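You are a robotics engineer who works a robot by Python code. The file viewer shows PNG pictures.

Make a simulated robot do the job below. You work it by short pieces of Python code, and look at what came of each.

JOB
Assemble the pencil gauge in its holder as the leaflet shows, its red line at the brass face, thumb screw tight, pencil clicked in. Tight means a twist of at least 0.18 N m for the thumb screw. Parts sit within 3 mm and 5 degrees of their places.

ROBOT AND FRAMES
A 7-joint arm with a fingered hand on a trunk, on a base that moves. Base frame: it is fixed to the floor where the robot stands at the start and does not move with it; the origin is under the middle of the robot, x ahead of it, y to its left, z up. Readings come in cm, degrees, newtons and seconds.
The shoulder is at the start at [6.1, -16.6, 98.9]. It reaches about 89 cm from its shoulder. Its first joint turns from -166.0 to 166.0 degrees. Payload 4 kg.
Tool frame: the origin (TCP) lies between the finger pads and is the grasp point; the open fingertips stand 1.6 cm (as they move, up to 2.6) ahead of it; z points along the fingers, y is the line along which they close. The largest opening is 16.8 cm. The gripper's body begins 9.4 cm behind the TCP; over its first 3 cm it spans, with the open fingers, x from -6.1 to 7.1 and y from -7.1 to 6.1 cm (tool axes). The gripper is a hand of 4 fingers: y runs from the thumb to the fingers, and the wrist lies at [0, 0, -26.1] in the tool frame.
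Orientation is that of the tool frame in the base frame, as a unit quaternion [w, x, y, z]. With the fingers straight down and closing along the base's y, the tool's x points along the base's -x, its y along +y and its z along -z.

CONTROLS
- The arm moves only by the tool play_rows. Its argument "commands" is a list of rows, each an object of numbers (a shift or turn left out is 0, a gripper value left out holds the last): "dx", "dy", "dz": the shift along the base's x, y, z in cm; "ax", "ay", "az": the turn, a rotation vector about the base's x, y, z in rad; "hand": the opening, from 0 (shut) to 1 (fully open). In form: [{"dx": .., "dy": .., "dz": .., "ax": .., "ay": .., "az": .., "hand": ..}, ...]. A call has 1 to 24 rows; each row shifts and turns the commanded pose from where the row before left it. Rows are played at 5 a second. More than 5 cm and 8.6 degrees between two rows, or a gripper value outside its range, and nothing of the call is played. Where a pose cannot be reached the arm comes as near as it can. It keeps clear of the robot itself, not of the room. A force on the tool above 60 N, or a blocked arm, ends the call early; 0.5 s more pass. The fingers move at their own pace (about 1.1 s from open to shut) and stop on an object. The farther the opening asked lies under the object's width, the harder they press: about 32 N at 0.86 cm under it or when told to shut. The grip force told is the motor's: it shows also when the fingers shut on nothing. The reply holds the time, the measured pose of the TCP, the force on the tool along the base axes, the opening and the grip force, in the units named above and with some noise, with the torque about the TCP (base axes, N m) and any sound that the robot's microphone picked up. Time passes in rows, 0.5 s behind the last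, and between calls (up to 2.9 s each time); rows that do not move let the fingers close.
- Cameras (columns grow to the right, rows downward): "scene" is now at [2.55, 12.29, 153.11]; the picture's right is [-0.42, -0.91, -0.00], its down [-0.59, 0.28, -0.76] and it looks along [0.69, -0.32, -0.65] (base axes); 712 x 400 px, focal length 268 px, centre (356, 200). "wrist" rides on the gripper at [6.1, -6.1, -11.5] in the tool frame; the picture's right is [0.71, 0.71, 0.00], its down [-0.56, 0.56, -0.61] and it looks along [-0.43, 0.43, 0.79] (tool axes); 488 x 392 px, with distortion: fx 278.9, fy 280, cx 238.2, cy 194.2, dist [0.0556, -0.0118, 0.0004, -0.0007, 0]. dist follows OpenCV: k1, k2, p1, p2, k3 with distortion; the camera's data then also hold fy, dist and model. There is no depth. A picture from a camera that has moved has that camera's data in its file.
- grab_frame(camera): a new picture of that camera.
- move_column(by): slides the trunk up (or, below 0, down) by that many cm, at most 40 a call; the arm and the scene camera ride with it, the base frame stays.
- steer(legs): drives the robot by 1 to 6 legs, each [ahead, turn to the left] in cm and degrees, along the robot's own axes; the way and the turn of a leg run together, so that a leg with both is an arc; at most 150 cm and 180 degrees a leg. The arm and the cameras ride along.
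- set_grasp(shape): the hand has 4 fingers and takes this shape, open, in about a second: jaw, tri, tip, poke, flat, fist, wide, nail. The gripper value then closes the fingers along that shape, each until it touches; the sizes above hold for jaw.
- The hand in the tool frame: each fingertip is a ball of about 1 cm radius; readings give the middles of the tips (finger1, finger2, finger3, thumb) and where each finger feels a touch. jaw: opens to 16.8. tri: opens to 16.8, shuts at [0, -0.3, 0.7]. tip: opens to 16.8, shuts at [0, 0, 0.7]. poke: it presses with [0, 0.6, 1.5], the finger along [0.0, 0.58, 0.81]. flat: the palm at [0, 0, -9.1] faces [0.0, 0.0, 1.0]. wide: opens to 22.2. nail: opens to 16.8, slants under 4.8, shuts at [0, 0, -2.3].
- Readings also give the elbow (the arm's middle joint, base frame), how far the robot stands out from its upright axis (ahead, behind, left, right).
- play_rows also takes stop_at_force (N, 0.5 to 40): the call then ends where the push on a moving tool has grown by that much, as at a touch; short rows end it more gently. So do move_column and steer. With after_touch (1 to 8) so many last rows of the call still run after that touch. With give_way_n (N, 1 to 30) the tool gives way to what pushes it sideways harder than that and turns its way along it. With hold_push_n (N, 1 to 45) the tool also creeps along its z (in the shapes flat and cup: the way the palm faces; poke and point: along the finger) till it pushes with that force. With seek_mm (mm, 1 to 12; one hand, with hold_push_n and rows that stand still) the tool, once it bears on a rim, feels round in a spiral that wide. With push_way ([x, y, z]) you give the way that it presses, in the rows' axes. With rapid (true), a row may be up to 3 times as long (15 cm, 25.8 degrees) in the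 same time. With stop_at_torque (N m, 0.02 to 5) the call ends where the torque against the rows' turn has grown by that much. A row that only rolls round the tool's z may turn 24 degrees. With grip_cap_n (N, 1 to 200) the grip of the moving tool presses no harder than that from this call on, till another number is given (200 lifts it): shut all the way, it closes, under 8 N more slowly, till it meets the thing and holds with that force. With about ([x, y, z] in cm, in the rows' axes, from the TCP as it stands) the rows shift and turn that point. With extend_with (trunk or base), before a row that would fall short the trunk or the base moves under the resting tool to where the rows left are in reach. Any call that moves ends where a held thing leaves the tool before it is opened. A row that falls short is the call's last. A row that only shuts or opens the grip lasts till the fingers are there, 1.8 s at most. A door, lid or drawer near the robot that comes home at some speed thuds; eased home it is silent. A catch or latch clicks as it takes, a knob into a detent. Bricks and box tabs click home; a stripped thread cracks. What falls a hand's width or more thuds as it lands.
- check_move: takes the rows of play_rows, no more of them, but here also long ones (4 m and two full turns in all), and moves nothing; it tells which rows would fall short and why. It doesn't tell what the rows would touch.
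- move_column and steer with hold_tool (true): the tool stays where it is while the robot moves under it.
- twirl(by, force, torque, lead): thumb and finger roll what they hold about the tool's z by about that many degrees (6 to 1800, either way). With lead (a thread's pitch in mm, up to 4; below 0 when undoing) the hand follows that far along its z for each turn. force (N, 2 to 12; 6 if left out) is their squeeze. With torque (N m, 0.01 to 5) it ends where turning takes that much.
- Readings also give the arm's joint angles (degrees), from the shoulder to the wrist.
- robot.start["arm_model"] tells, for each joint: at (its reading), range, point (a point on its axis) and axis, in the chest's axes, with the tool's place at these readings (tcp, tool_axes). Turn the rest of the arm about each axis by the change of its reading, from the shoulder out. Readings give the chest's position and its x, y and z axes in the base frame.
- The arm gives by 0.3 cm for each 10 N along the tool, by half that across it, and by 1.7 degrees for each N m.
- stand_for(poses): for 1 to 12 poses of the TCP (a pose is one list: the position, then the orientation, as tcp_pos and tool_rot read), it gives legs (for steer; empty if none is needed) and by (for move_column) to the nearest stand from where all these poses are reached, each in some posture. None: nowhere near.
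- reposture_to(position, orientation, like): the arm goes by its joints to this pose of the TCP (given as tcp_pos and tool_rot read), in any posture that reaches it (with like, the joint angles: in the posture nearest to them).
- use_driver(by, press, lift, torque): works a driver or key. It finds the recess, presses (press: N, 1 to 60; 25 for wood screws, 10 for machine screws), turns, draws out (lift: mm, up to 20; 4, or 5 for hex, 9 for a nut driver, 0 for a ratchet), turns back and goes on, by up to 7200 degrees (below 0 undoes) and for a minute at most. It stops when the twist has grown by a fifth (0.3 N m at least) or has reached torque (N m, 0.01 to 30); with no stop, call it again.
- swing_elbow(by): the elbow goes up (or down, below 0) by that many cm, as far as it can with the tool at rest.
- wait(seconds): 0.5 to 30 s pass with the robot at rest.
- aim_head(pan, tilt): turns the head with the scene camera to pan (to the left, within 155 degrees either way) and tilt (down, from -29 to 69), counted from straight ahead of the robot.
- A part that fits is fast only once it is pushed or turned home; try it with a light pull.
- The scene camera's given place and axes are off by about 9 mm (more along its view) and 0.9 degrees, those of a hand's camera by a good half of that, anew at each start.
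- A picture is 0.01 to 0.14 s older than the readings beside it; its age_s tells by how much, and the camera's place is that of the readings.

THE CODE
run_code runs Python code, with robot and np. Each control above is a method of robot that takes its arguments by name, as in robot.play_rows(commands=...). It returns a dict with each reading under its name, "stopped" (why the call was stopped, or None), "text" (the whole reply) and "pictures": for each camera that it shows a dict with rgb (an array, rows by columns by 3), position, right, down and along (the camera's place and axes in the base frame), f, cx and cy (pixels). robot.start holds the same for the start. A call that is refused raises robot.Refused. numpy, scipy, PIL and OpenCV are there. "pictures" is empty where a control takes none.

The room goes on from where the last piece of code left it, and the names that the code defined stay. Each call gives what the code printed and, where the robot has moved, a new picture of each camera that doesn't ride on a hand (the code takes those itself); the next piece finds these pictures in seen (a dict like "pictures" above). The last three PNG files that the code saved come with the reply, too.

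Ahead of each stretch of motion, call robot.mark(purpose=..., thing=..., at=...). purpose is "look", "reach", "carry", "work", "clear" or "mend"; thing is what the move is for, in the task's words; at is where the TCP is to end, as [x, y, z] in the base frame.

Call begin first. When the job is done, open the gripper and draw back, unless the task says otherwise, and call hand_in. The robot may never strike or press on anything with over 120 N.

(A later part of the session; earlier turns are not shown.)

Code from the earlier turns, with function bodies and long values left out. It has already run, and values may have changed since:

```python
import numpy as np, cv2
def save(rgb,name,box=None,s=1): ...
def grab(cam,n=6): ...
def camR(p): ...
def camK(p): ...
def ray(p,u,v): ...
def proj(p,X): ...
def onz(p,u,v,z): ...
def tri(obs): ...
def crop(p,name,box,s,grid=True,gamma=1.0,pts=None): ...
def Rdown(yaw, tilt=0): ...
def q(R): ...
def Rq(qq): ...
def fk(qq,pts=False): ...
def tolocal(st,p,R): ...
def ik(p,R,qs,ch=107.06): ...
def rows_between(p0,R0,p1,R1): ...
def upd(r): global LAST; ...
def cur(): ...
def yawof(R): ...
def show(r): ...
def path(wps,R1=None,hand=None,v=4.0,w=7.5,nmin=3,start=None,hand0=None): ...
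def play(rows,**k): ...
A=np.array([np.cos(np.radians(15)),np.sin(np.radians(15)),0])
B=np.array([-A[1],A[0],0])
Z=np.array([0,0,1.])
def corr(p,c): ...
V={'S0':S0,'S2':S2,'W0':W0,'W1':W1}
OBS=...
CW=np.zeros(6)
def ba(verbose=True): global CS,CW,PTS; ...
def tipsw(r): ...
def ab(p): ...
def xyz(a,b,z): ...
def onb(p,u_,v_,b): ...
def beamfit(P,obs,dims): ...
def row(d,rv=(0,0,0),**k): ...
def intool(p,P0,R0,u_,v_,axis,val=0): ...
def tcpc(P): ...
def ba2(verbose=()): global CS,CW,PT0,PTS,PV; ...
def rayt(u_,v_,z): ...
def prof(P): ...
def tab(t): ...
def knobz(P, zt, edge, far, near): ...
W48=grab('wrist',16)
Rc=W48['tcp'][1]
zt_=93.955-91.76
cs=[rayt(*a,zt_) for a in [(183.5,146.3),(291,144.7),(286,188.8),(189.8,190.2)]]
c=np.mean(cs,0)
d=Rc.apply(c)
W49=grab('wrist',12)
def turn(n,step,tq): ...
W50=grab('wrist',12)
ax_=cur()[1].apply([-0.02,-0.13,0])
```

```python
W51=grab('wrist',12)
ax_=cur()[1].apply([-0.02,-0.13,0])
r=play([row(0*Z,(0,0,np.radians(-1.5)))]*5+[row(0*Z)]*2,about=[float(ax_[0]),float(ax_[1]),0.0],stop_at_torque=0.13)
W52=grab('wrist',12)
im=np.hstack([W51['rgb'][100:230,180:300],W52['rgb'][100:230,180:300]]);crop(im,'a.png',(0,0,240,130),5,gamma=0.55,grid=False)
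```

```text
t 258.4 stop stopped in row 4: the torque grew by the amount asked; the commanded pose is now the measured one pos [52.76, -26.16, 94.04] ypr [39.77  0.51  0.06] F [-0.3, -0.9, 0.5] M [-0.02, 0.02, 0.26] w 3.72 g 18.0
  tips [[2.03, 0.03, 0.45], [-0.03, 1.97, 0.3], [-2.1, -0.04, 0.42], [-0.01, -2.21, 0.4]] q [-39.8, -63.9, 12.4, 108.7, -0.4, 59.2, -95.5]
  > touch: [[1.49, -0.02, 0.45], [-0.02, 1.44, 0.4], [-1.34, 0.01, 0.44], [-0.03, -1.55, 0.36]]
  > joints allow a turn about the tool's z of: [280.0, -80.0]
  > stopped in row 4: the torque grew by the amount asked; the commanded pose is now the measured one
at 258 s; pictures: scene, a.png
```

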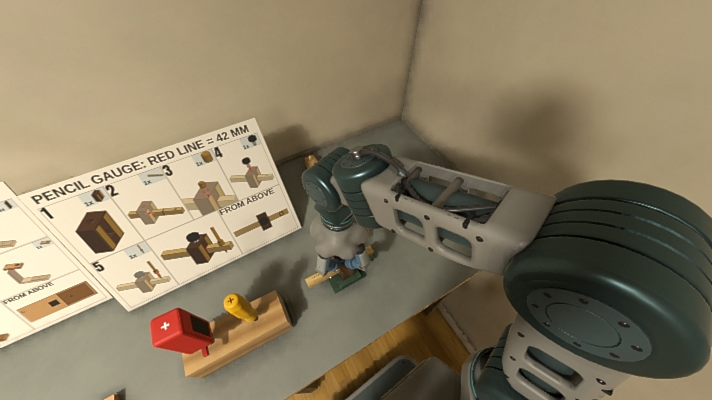

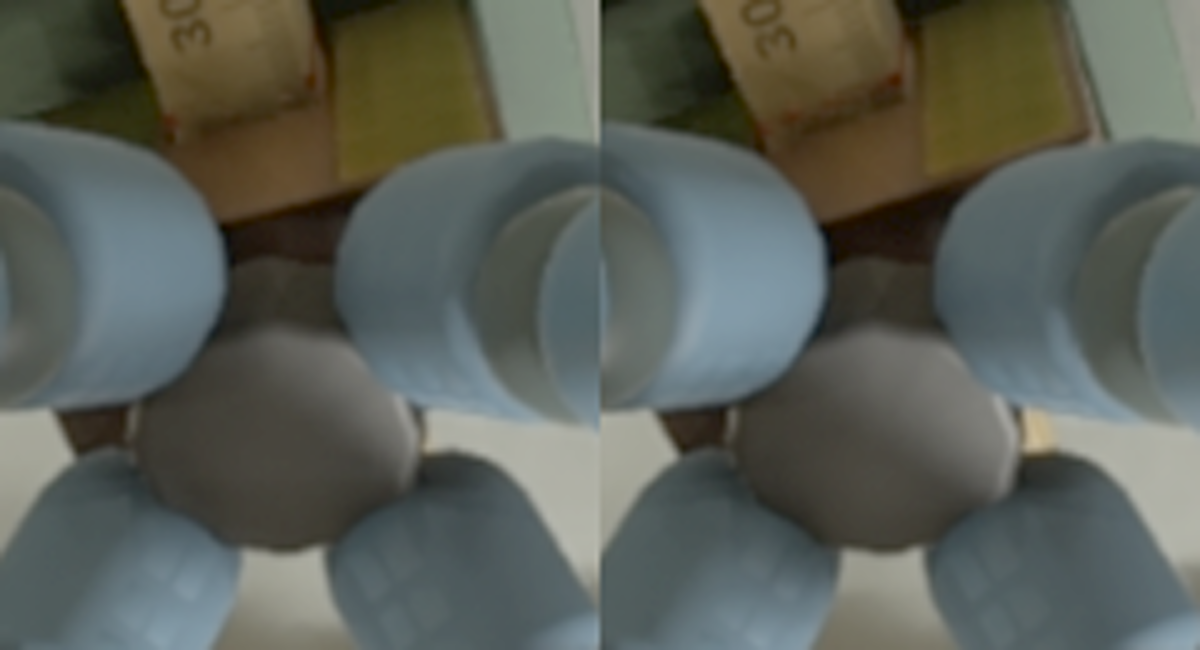

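```python
p0,R0=cur()
robot.mark(purpose='clear',thing='thumb screw',at=list(p0+4*Z))
r=play([row(0*Z,hand=0.34),row(0.6*Z),row(1.4*Z),row(2*Z)],grip_cap_n=6)
W53=grab('wrist',12);W53['tcp']=tcpc(W53)
robot.mark(purpose='reach',thing='pencil',at=list(xyz(56.44,-60.41,91.5)))
r=play(path([xyz(47,-44,100.2),xyz(55,-58.5,100),xyz(56.44,-60.41,97.5)],Rdown(60),hand=0.3,v=3.2))
W54=grab('wrist',16);W54['tcp']=tcpc(W54);print(ab(W54['tcp'][0]),ab(cur()[0]))
crop(W53,'a.png',(170,20,310,200),5,gamma=0.6)
crop(W54,'b.png',(180,80,300,200),8,gamma=0.6,pts=proj(corr(W54,CW),[PTS['pentop']]))
```

```text
t 260.5 stop None pos [52.86, -26.24, 97.92] ypr [39.26  0.25  0.03] F [1.2, 0.5, -0.8] M [-0.04, 0.03, 0.0] w 5.81 g 0.0
  tips [[3.8, 0.04, 0.69], [-0.02, 3.76, 0.67], [-3.79, 0.01, 0.67], [0.0, -3.78, 0.58]] q [-40.5, -62.8, 9.0, 104.8, -0.5, 66.4, -95.3]
  > joints allow a turn about the tool's z of: [280.0, -70.0]
t 263.3 stop None pos [70.08, -43.71, 97.43] ypr [59.75  0.06  0.1 ] F [0.2, 0.8, 0.1] M [0.0, -0.04, -0.02] w 5.0 g 0.0
  tips [[3.43, 0.0, 0.71], [-0.01, 3.45, 0.77], [-3.51, -0.04, 0.66], [0.11, -3.4, 0.79]] q [-37.0, -36.2, 36.1, 65.7, -0.8, 78.1, -145.6]
  > joints allow a turn about the tool's z of: [330.0, -90.0]
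[ 56.45 -60.43  97.44] [ 56.38 -60.36  97.43]
at 263 s; pictures: scene, a.png, b.png
```

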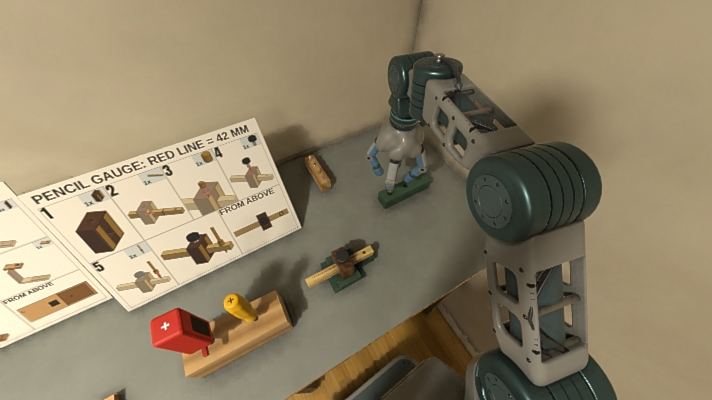

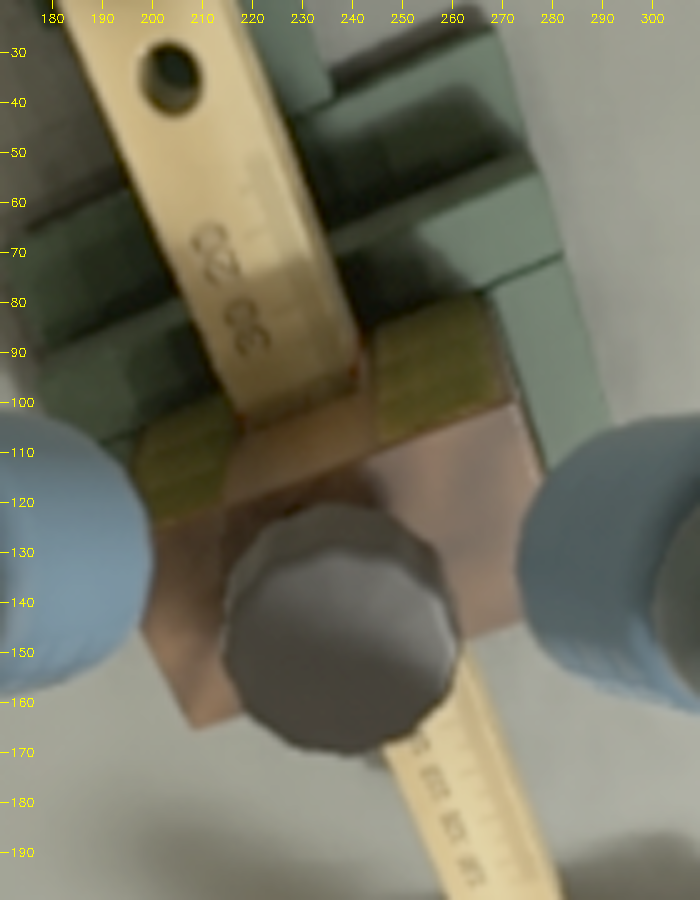

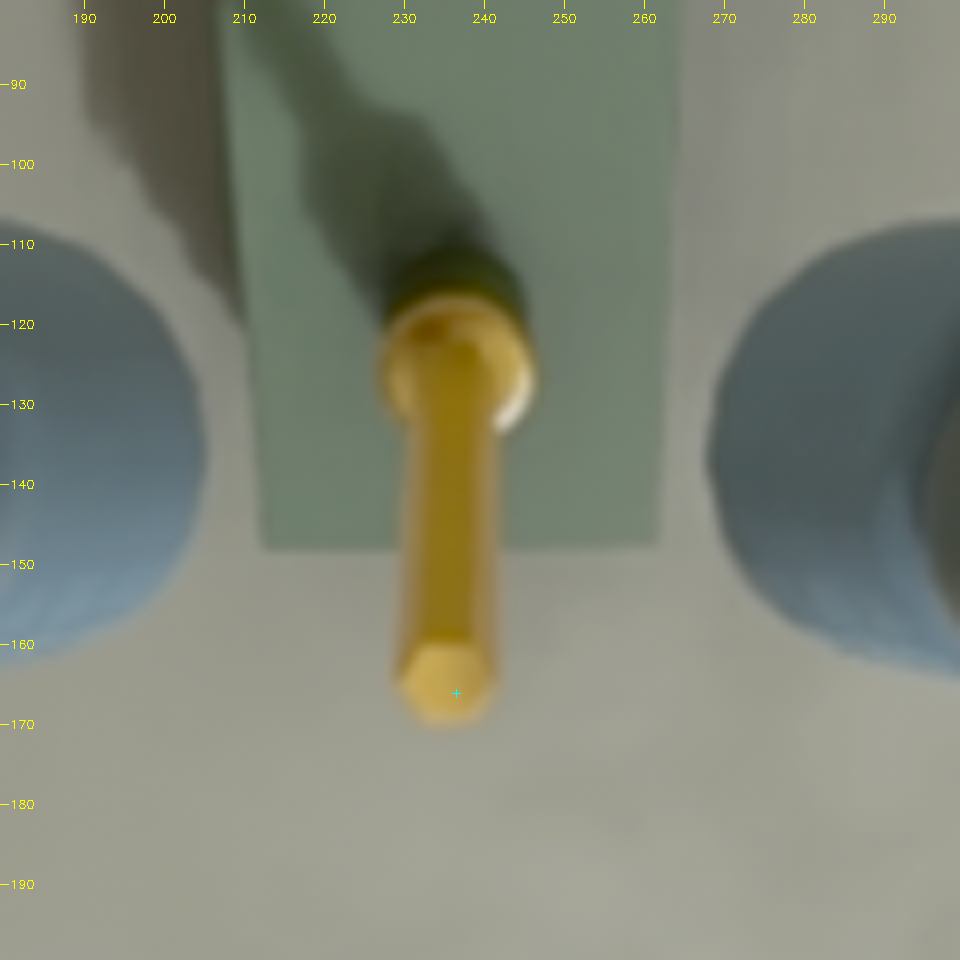

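```python
V['W54']=W54
OBS['W54']={'pentop':(235.4,165),'collar':(236.7,125.8),'kFL':(212.3,148.4),'kNL':(261.8,147.7)}
OBS['W15']['collar']=(302.7,156.3);OBS['W16']['collar']=(404.5,168)
ba2(['pentop','collar','kFL','kNL','shole'])
Rc=W54['tcp'][1];zc=PTS['collar'][2];zp=PTS['pentop'][2]
col=tab(rayt(236.7,125.8,97.435-zc));top=tab(rayt(235.4,165,97.435-zp));print(col,top,np.linalg.norm(rayt(227,126,97.435-zc)-rayt(246.4,126,97.435-zc)),np.linalg.norm(rayt(229,165,97.435-zp)-rayt(241.8,165,97.435-zp)))
p=corr(W53,CW);print('beam hole',ab(onz(p,203.8,35.5,89.2)))
```

```text
cost 55.92170521318437 CW [0.13 0.01 0.4 ] [-0.4   0.23  0.09] sd [0.06 0.07 0.09] [0.17 0.16 0.15] CS [0.1  0.28 1.68] [-0.21  0.05  0.52] [[237.07 182.01]] [ 0.15  0.08  1.94 -0.82 -0.07  0.31]
pentop [ 56.54 -60.42  95.11]
collar [ 56.5  -60.46  90.  ]
kFL [ 58.5  -57.96  88.63]
kNL [ 54.54 -58.02  88.59]
shole [ 44.33 -39.07  91.73]
[ 0.07 -0.08 -7.43] [ 0.11 -0.01 -2.32] 1.3717464176477159 0.7233806341488589
beam hole [ 44.36 -44.98  89.2 ]
at 263 s; pictures: none, as the robot has not moved
```

```python
d=0.08*A-0.06*B
rows=[row(d*.5-0.9*Z),row(d*.5-1.6*Z,hand=0.24),row(-1.6*Z,hand=0.18),row(-1.1*Z,hand=0.14),row(-0.5*Z,hand=0.12),row(0*Z)]
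r=play(rows,grip_cap_n=3)
W55=grab('wrist',12);W55['tcp']=tcpc(W55);print(ab(W55['tcp'][0]),ab(cur()[0]))
crop(W55,'a.png',(180,120,300,280),6,gamma=0.6)
```

```text
t 264.9 stop None pos [70.13, -43.75, 91.77] ypr [59.75 -0.04  0.16] F [-0.7, -0.4, -0.7] M [-0.04, 0.0, -0.03] w 2.21 g 2.6
  tips [[1.85, 0.05, 0.44], [0.0, 1.8, 0.62], [-1.88, 0.0, 0.46], [0.0, -1.8, 0.6]] q [-34.8, -39.1, 39.4, 71.6, -0.3, 68.8, -145.4]
  > joints allow a turn about the tool's z of: [330.0, -30.0]
[ 56.42 -60.38  91.88] [ 56.42 -60.41  91.77]
at 265 s; pictures: scene, a.png
```

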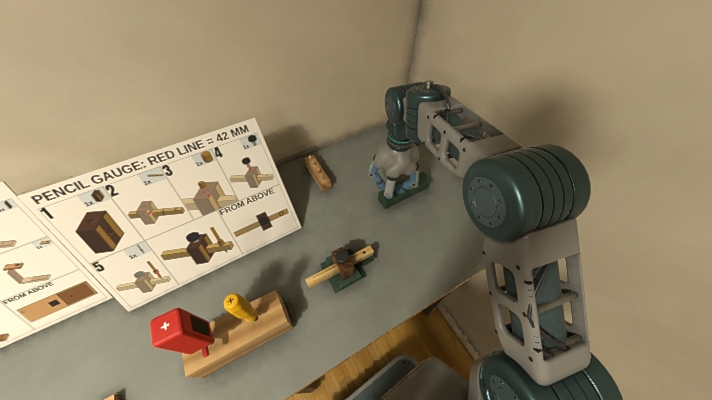

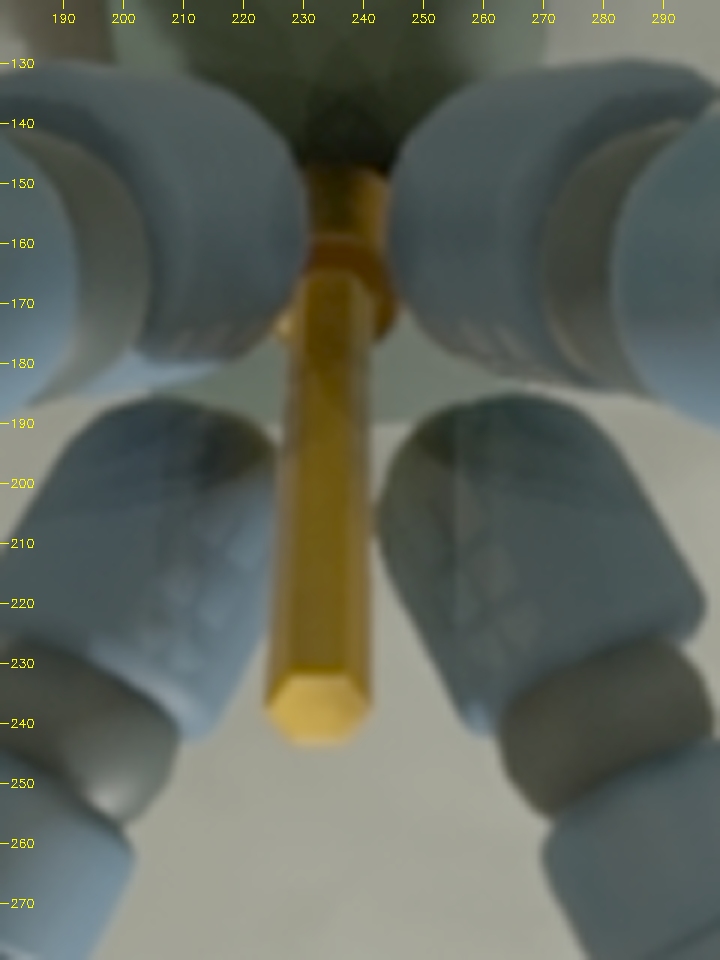

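```python
Rc=W55['tcp'][1]
top=tab(rayt(232.7,237.7,91.82-95.11));col=tab(rayt(235,169,1.82));print(top,col)
e=0.3*top+0.7*col;d=e[0]*A+e[1]*B
r=play([row(d),row(0*Z,hand=0),row(0*Z),row(0*Z)],grip_cap_n=3)
r=play([row(0*Z)]*6,hold_push_n=6)
W56=grab('wrist',12);W56['tcp']=tcpc(W56);print(ab(W56['tcp'][0]),ab(cur()[0]))
crop(W56,'a.png',(180,120,300,280),6,gamma=0.6)
```

```text
[ 0.14 -0.05  3.29] [ 0.13 -0.07 -1.82]
t 266.5 stop None pos [70.26, -43.73, 91.73] ypr [59.75  0.06  0.1 ] F [-0.2, -0.3, -0.4] M [0.04, -0.03, -0.01] w 0.23 g 2.6
  tips [[1.17, 0.01, 0.57], [-0.03, 1.15, 0.72], [-1.18, 0.0, 0.71], [-0.03, -0.98, 0.65]] q [-35.0, -38.9, 39.6, 71.3, -0.3, 69.0, -145.4]
  > mean force: [0.02, -0.18, 0.3]
  > touch: [[0.39, -0.01, 0.6], [-0.06, 0.41, 0.71], [-0.3, -0.01, 0.72], [-0.03, -0.29, 0.76]]
  > joints allow a turn about the tool's z of: [330.0, -30.0]
t 267.9 stop None pos [70.38, -43.77, 91.7] ypr [59.85 -0.14  0.21] F [-0.4, 0.0, 6.4] M [-0.01, 0.01, 0.01] w 0.24 g 3.2
  tips [[1.17, 0.01, 0.57], [-0.03, 1.15, 0.72], [-1.16, -0.03, 0.6], [-0.03, -0.98, 0.65]] q [-34.9, -38.9, 39.8, 71.3, -0.3, 68.6, -145.5]
  > mean force: [-0.12, -0.15, 4.83]
  > touch: [[0.42, 0.01, 0.61], [-0.1, 0.36, 0.68], [-0.26, -0.03, 0.66], [0.02, -0.36, 0.77]]
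  > joints allow a turn about the tool's z of: [330.0, -30.0]
[ 56.57 -60.55  91.57] [ 56.65 -60.49  91.7 ]
at 268 s; pictures: scene, a.png
```

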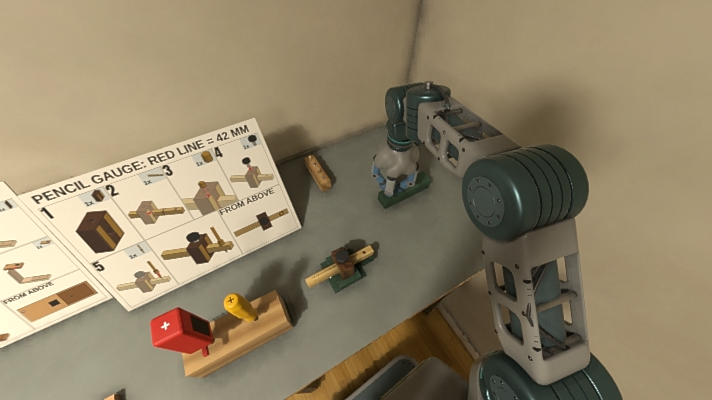

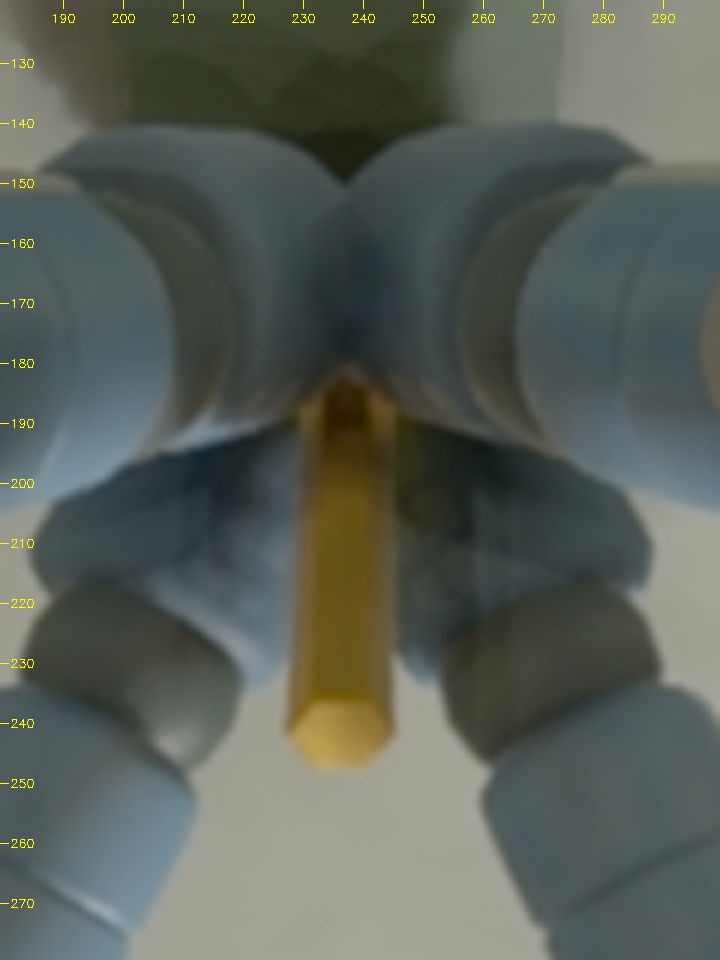

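```python
robot.mark(purpose='carry',thing='pencil',at=list(xyz(44.36,-44.98,94)))
r=play([row(0.2*Z),row(0.4*Z),row(0.7*Z),row(0.9*Z),row(0.9*Z),row(0.9*Z),row(0.9*Z),row(0.6*Z)],grip_cap_n=8)
W57=grab('wrist',16);W57['tcp']=tcpc(W57);print(ab(W57['tcp'][0]),ab(cur()[0]))
crop(W57,'a.png',(190,90,290,270),6,gamma=0.6)
```

```text
t 269.9 stop None pos [70.32, -43.92, 96.99] ypr [59.85 -0.14  0.21] F [-0.4, -0.3, -0.6] M [-0.03, -0.04, 0.01] w 0.18 g 8.0
  tips [[1.17, 0.01, 0.57], [-0.03, 1.15, 0.72], [-1.0, 0.03, 0.66], [-0.03, -0.98, 0.65]] q [-36.8, -36.5, 36.4, 66.3, -0.6, 77.2, -145.8]
  > touch: [[0.44, -0.01, 0.53], [-0.04, 0.33, 0.77], [-0.29, 0.03, 0.56], [0.02, -0.39, 0.78]]
  > joints allow a turn about the tool's z of: [330.0, -90.0]
[ 56.5  -60.54  97.  ] [ 56.56 -60.62  96.99]
at 270 s; pictures: scene, a.png
```

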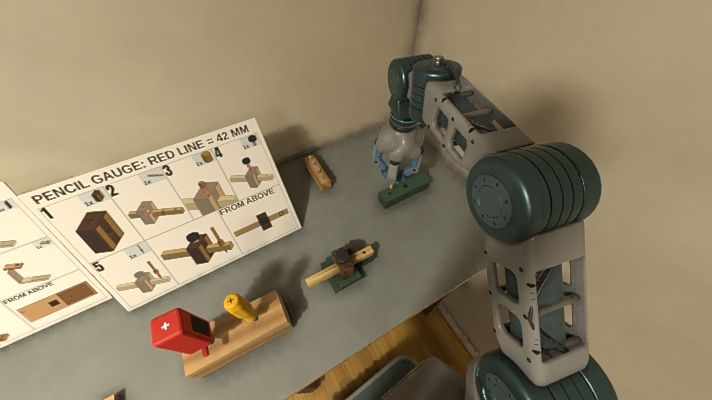

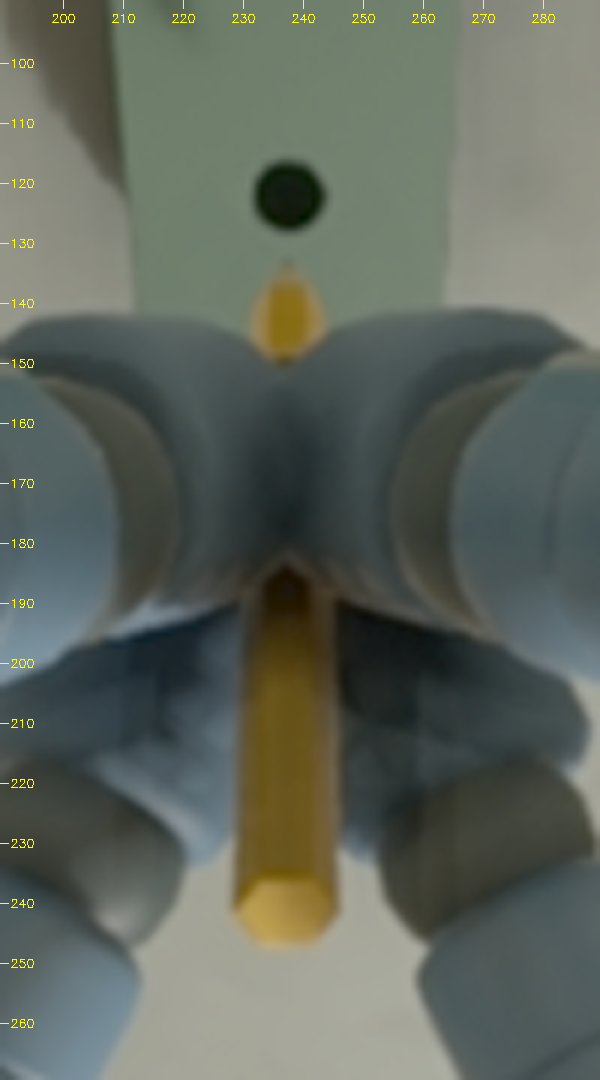

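```python
Rc=W57['tcp'][1]
print('top',tab(rayt(237.2,241.8,-3.48)),'point',[tab(rayt(237.5,133,z)) for z in (6.0,6.2,6.4)],'rackhole',tab(rayt(237.7,122,97-88.57)))
r=play(path([xyz(51,-53.5,97.9),xyz(44.38,-44.98,97.3)],Rdown(60),v=2.6))
W58=grab('wrist',16);W58['tcp']=tcpc(W58);print(ab(W58['tcp'][0]),ab(cur()[0]))
crop(W58,'a.png',(205,85,270,160),13,gamma=0.6)
crop(W58,'b.png',(0,0,488,392),2,gamma=0.7)
```

```text
top [-0.04 -0.02  3.48] point [array([ 0.02, -0.21, -6.  ]), array([ 0.02, -0.12, -6.2 ]), array([ 0.02, -0.02, -6.4 ])] rackhole [ 0.03  0.07 -8.43]
t 272.4 stop None pos [54.35, -31.66, 97.14] ypr [60.16  0.   -0.  ] F [0.2, -0.3, -0.6] M [-0.02, 0.03, -0.01] w 0.18 g 7.8
  tips [[1.17, 0.01, 0.57], [-0.03, 1.15, 0.72], [-1.0, 0.03, 0.66], [-0.03, -0.98, 0.65]] q [-32.6, -63.6, 10.4, 104.3, -0.3, 65.3, -123.6]
  > touch: [[0.37, 0.01, 0.7], [-0.07, 0.4, 0.72], [-0.29, -0.03, 0.62], [0.07, -0.32, 0.71]]
  > joints allow a turn about the tool's z of: [310.0, -50.0]
[ 44.35 -44.82  97.14] [ 44.3  -44.65  97.14]
at 272 s; pictures: scene, a.png, b.png
```

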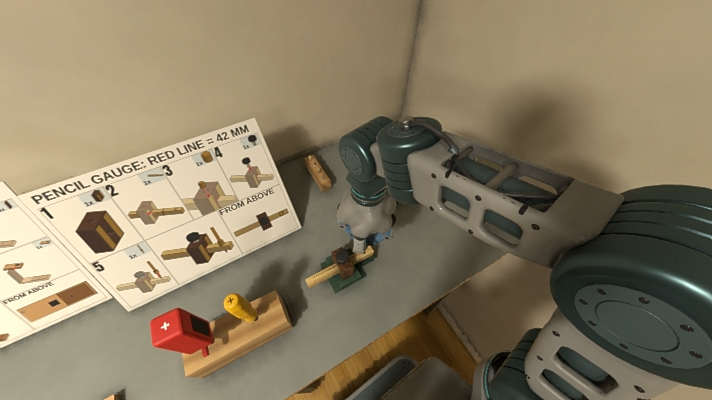

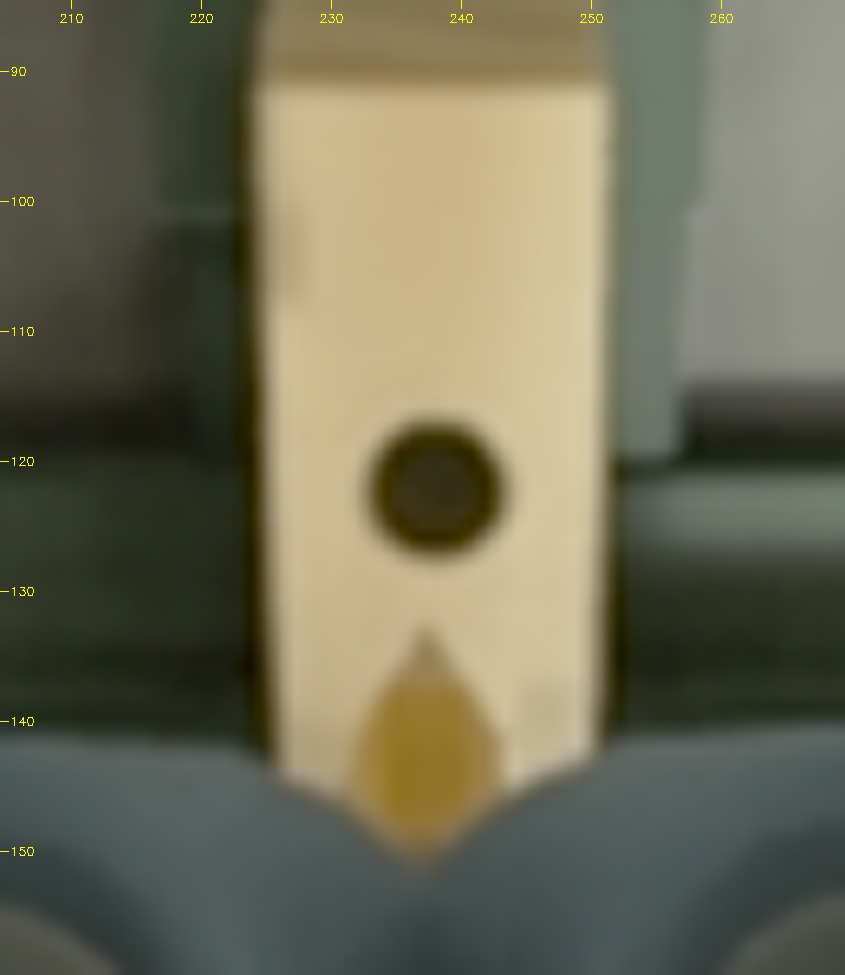

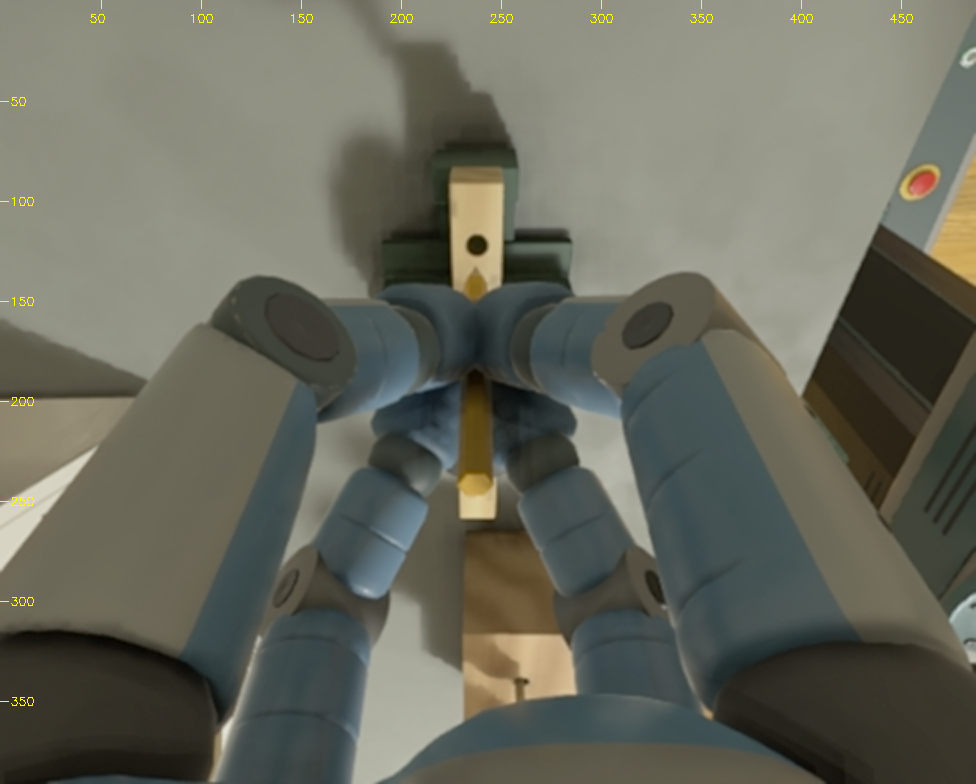

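```python
Rc=W58['tcp'][1]
hh=tab(rayt(238,122.1,7.94));pt=tab(rayt(237.3,132.5,6.48));print(hh,pt,np.linalg.norm(rayt(232.4,122,7.94)-rayt(243.7,122,7.94)))
e=hh-pt;d=e[0]*A+e[1]*B
robot.mark(purpose='work',thing='pencil into the beam',at=list(xyz(44.36,-44.98,92.3)))
r=play([row(d*.6-0.35*Z),row(d*.4-0.55*Z),row(-0.45*Z),row(-0.25*Z)],stop_at_force=2.5)
W59=grab('wrist',16);W59['tcp']=tcpc(W59);print(ab(W59['tcp'][0]),ab(cur()[0]))
crop(W59,'a.png',(215,105,260,160),16,gamma=0.6)
```

```text
[-0.02 -0.14 -7.94] [ 0.02 -0.02 -6.48] 0.8131148810136337
t 273.8 stop None pos [54.53, -31.92, 95.62] ypr [60.1   0.3  -0.17] F [0.0, 0.1, -0.5] M [0.01, 0.02, 0.01] w 0.18 g 7.9
  tips [[1.17, 0.01, 0.57], [-0.03, 1.15, 0.72], [-1.0, 0.03, 0.66], [-0.03, -0.98, 0.65]] q [-32.3, -63.9, 11.9, 105.7, 0.1, 62.7, -124.0]
  > touch: [[0.42, -0.05, 0.63], [0.02, 0.41, 0.75], [-0.22, 0.04, 0.6], [0.05, -0.27, 0.68]]
  > joints allow a turn about the tool's z of: [310.0, -50.0]
[ 44.38 -45.02  95.66] [ 44.41 -44.95  95.62]
at 274 s; pictures: scene, a.png
```

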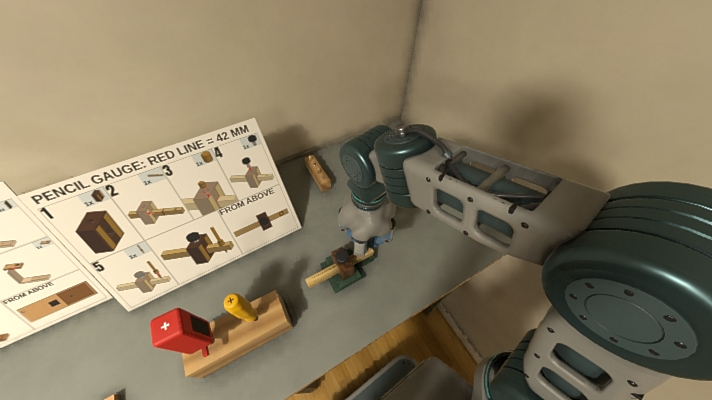

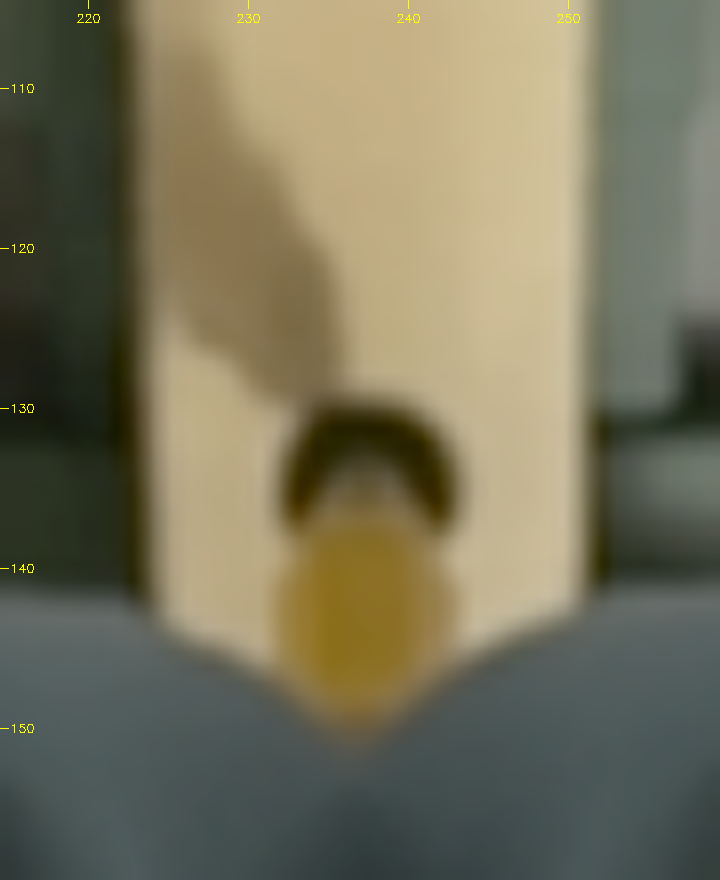

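```python
Rc=W59['tcp'][1];hh=tab(rayt(237.6,134.8,6.44));print(hh)
d=(hh[0]-0.02)*A+(hh[1]+0.02)*0.8*B
r=play([row(d-0.2*Z)]+[row(-0.3*Z)]*8+[row(-0.15*Z)]*8,stop_at_force=4)
W60=grab('wrist',16);W60['tcp']=tcpc(W60);print(ab(W60['tcp'][0]),ab(cur()[0]))
crop(W60,'a.png',(190,90,290,270),6,gamma=0.6)
```

```text
[-0.02  0.11 -6.44]
t 277.5 stop stopped in row 16: the force on the tool changed by as much as was asked; the commanded pose now lies on the row's line, as far along as the tool got pos [54.38, -32.03, 92.36] ypr [60.1   0.3  -0.17] F [0.4, -0.3, 1.3] M [-0.01, 0.01, -0.01] w 0.18 g 8.1
  tips [[1.17, 0.01, 0.57], [-0.03, 1.15, 0.72], [-1.0, 0.03, 0.66], [-0.03, -0.98, 0.65]] q [-31.7, -64.6, 14.9, 108.6, 0.1, 56.8, -123.8]
  > touch: [[0.42, -0.15, 0.61], [0.07, 0.45, 0.66], [-0.2, -0.03, 0.57], [0.01, -0.26, 0.65]]
  > joints allow a turn about the tool's z of: [310.0, -50.0]
  > heard: snap
  > stopped in row 16: the force on the tool changed by as much as was asked; the commanded pose now lies on the row's line, as far along as the tool got
[ 44.34 -45.06  92.38] [ 44.24 -45.01  92.36]
at 277 s; pictures: scene, a.png
```

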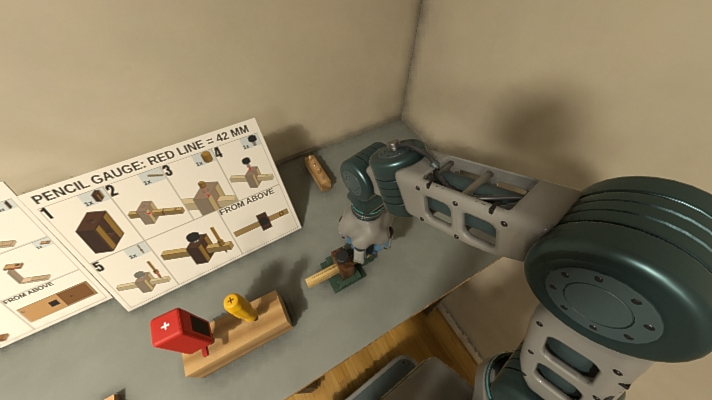

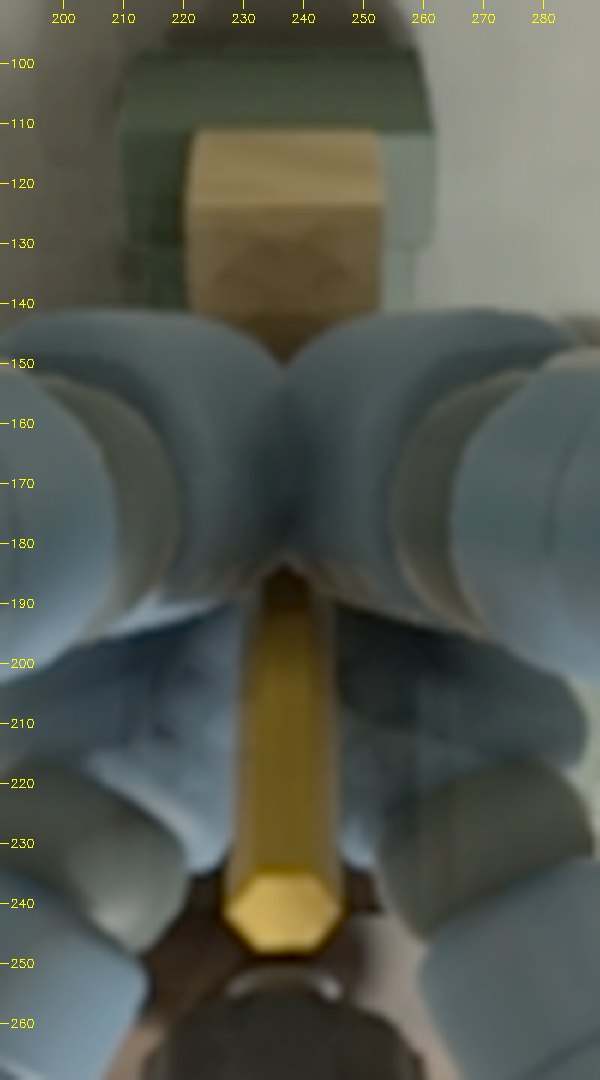

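```python
r=play([row(0*Z)]*5,hold_push_n=8)
W61=grab('wrist',12);W61['tcp']=tcpc(W61);print(ab(W61['tcp'][0]),ab(cur()[0]))
r=play([row(0.15*Z)]*2+[row(0.1*Z)]*2+[row(0*Z)]*3)
W62=grab('wrist',12);W62['tcp']=tcpc(W62);print(ab(W62['tcp'][0]),ab(cur()[0]))
im=np.hstack([P['rgb'][90:275,200:275] for P in (W60,W61,W62)]);crop(im,'a.png',(0,0,225,185),5,gamma=0.6,grid=False)
```

```text
t 278.6 stop None pos [54.39, -31.85, 92.39] ypr [60.    0.2  -0.11] F [1.7, -3.2, 6.8] M [-0.04, 0.01, -0.01] w 0.17 g 7.7
  tips [[1.17, 0.01, 0.57], [-0.01, 1.02, 0.72], [-1.0, 0.03, 0.66], [-0.03, -0.98, 0.65]] q [-31.7, -64.7, 14.9, 108.7, 0.2, 56.5, -123.7]
  > mean force: [1.21, -2.2, 6.11]
  > touch: [[0.35, -0.03, 0.63], [0.01, 0.37, 0.69], [-0.27, -0.07, 0.67], [0.01, -0.28, 0.68]]
  > joints allow a turn about the tool's z of: [310.0, -50.0]
[ 44.26 -44.95  92.26] [ 44.29 -44.84  92.39]
t 280.1 stop None pos [54.41, -31.83, 92.55] ypr [60.16  0.14 -0.21] F [0.3, -2.1, 0.0] M [-0.01, -0.02, 0.06] w 0.17 g 8.4
  tips [[1.17, 0.01, 0.57], [-0.03, 1.15, 0.66], [-1.02, 0.01, 0.69], [-0.03, -0.98, 0.65]] q [-31.8, -64.7, 14.8, 108.5, 0.1, 57.0, -123.7]
  > mean force: [1.3, -1.64, 0.35]
  > touch: [[0.38, 0.01, 0.62], [0.01, 0.38, 0.75], [-0.31, -0.05, 0.61], [-0.01, -0.26, 0.68]]
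  > joints allow a turn about the tool's z of: [310.0, -50.0]
[ 44.29 -44.81  92.58] [ 44.32 -44.83  92.55]
at 280 s; pictures: scene, a.png
```

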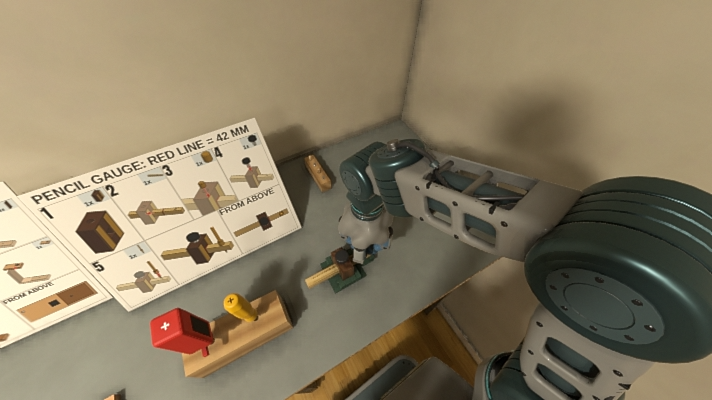

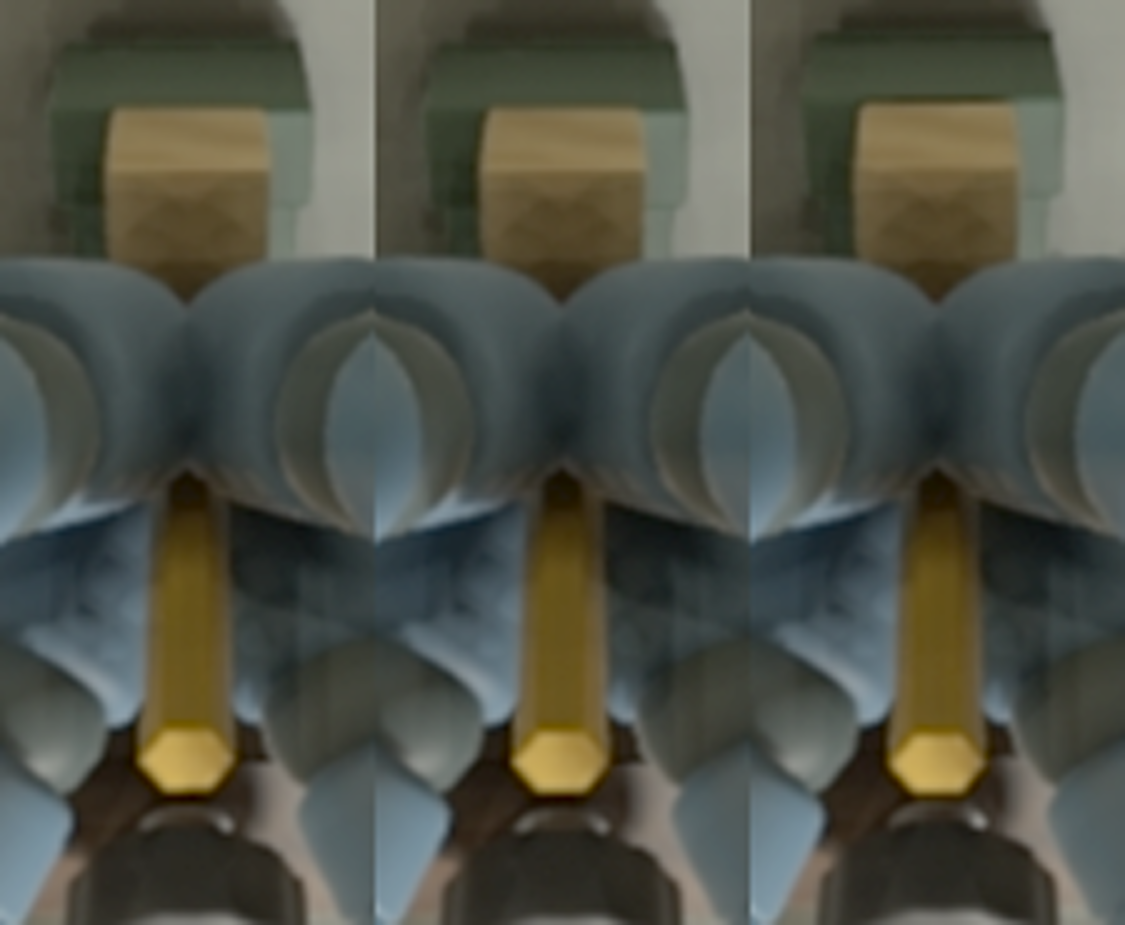

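```python
r=play([row(0.12*Z-0.04*B)]*2+[row(0*Z)]*3,stop_at_force=3)
W63=grab('wrist',12);W63['tcp']=tcpc(W63);print(ab(W63['tcp'][0]),ab(cur()[0]))
im=np.hstack([P['rgb'][90:275,200:275] for P in (W60,W62,W63)]);crop(im,'a.png',(0,0,225,185),5,gamma=0.6,grid=False)
```

```text
t 281.4 stop stopped in row 4: the force on the tool changed by as much as was asked; the commanded pose now lies on the row's line, as far along as the tool got pos [54.4, -31.76, 92.81] ypr [60.16  0.14 -0.21] F [-0.7, 0.7, -0.1] M [0.01, 0.0, 0.02] w 0.17 g 7.8
  tips [[1.17, 0.01, 0.57], [-0.03, 1.15, 0.66], [-1.02, 0.01, 0.69], [-0.03, -0.98, 0.65]] q [-31.8, -64.6, 14.7, 108.4, 0.1, 57.2, -123.6]
  > mean force: [0.33, 1.28, -3.08]
  > touch: [[0.37, 0.12, 0.56], [-0.08, 0.42, 0.6], [-0.41, 0.04, 0.66], [-0.02, -0.3, 0.66]]
  > joints allow a turn about the tool's z of: [310.0, -50.0]
  > stopped in row 4: the force on the tool changed by as much as was asked; the commanded pose now lies on the row's line, as far along as the tool got
[ 44.33 -44.83  92.62] [ 44.33 -44.76  92.81]
at 281 s; pictures: scene, a.png
```

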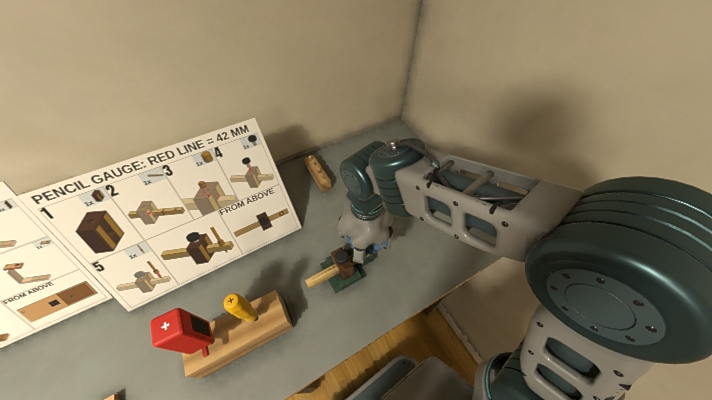

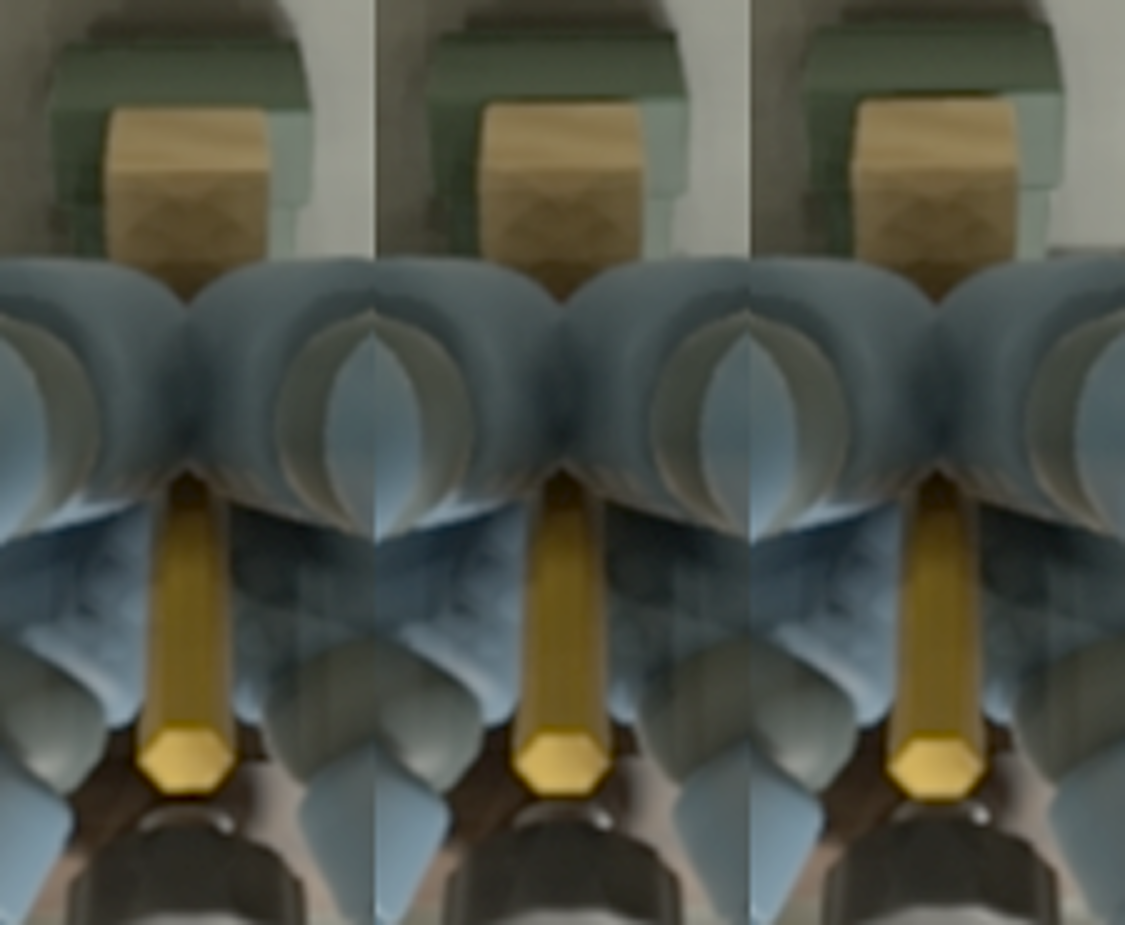

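```python
r=play([row(-0.12*Z-0.05*B)]*3+[row(-0.1*Z)]*2,stop_at_force=3.5)
p0,R0=cur()
end=xyz(38.5,-50,107)
robot.mark(purpose='clear',thing='pencil gauge',at=list(end))
r=play([row(0*Z,hand=0.16),row(0.3*Z,hand=0.24),row(1.2*Z,hand=0.32),row(2*Z,hand=0.42),row(2.2*Z,hand=0.55),row(1.8*Z,hand=0.7)])
W64=grab('wrist',16);W64['tcp']=tcpc(W64)
r=play(path([end],Rdown(50),hand=1.0,hand0=0.7,v=3))
W65=grab('wrist',16);W65['tcp']=tcpc(W65)
crop(W64,'a.png',(175,55,300,245),5,gamma=0.6)
uv=proj(corr(W65,CW),xyz(44.35,-39.5,90))[0].astype(int)
crop(W65,'b.png',(uv[0]-60,uv[1]-75,uv[0]+60,uv[1]+65),7,gamma=0.6)
S5=grab('scene',12);crop(S5,'c.png',(295,225,395,305),10,gamma=0.8)
```

```text
t 283.1 stop stopped in row 5: the force on the tool changed by as much as was asked; the commanded pose now lies on the row's line, as far along as the tool got pos [54.42, -31.95, 92.5] ypr [60.16  0.04 -0.16] F [0.4, 1.3, 1.5] M [0.02, 0.01, -0.01] w 0.16 g 7.8
  tips [[1.17, 0.01, 0.57], [-0.03, 1.15, 0.66], [-1.02, 0.01, 0.69], [-0.03, -0.98, 0.65]] q [-31.6, -64.6, 14.9, 108.6, 0.0, 56.7, -123.9]
  > touch: [[0.33, 0.0, 0.59], [-0.03, 0.41, 0.65], [-0.32, -0.09, 0.7], [0.05, -0.33, 0.7]]
  > joints allow a turn about the tool's z of: [310.0, -50.0]
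  > stopped in row 5: the force on the tool changed by as much as was asked; the commanded pose now lies on the row's line, as far along as the tool got
t 285.6 stop None pos [54.37, -31.89, 99.92] ypr [60.16  0.04 -0.16] F [0.3, 0.2, 0.3] M [0.0, -0.02, 0.01] w 11.77 g 0.0
  tips [[6.67, -0.01, 0.65], [-0.08, 6.73, 0.74], [-6.65, 0.02, 0.71], [0.0, -6.76, 0.72]] q [-33.3, -62.6, 8.5, 101.3, 0.1, 70.4, -124.2]
  > joints allow a turn about the tool's z of: [310.0, -50.0]
t 287.3 stop None pos [50.3, -38.38, 106.85] ypr [50.16  0.16 -0.2 ] F [0.0, -0.5, 0.7] M [0.0, 0.01, -0.02] w 16.8 g 0.1
  tips [[9.49, 0.06, 0.66], [-0.04, 9.42, 0.71], [-9.35, 0.03, 0.67], [-0.01, -9.3, 0.7]] q [-27.7, -62.5, -3.8, 101.7, 0.9, 82.2, -120.9]
  > joints allow a turn about the tool's z of: [320.0, -50.0]
at 287 s; pictures: scene, a.png, b.png, c.png
```

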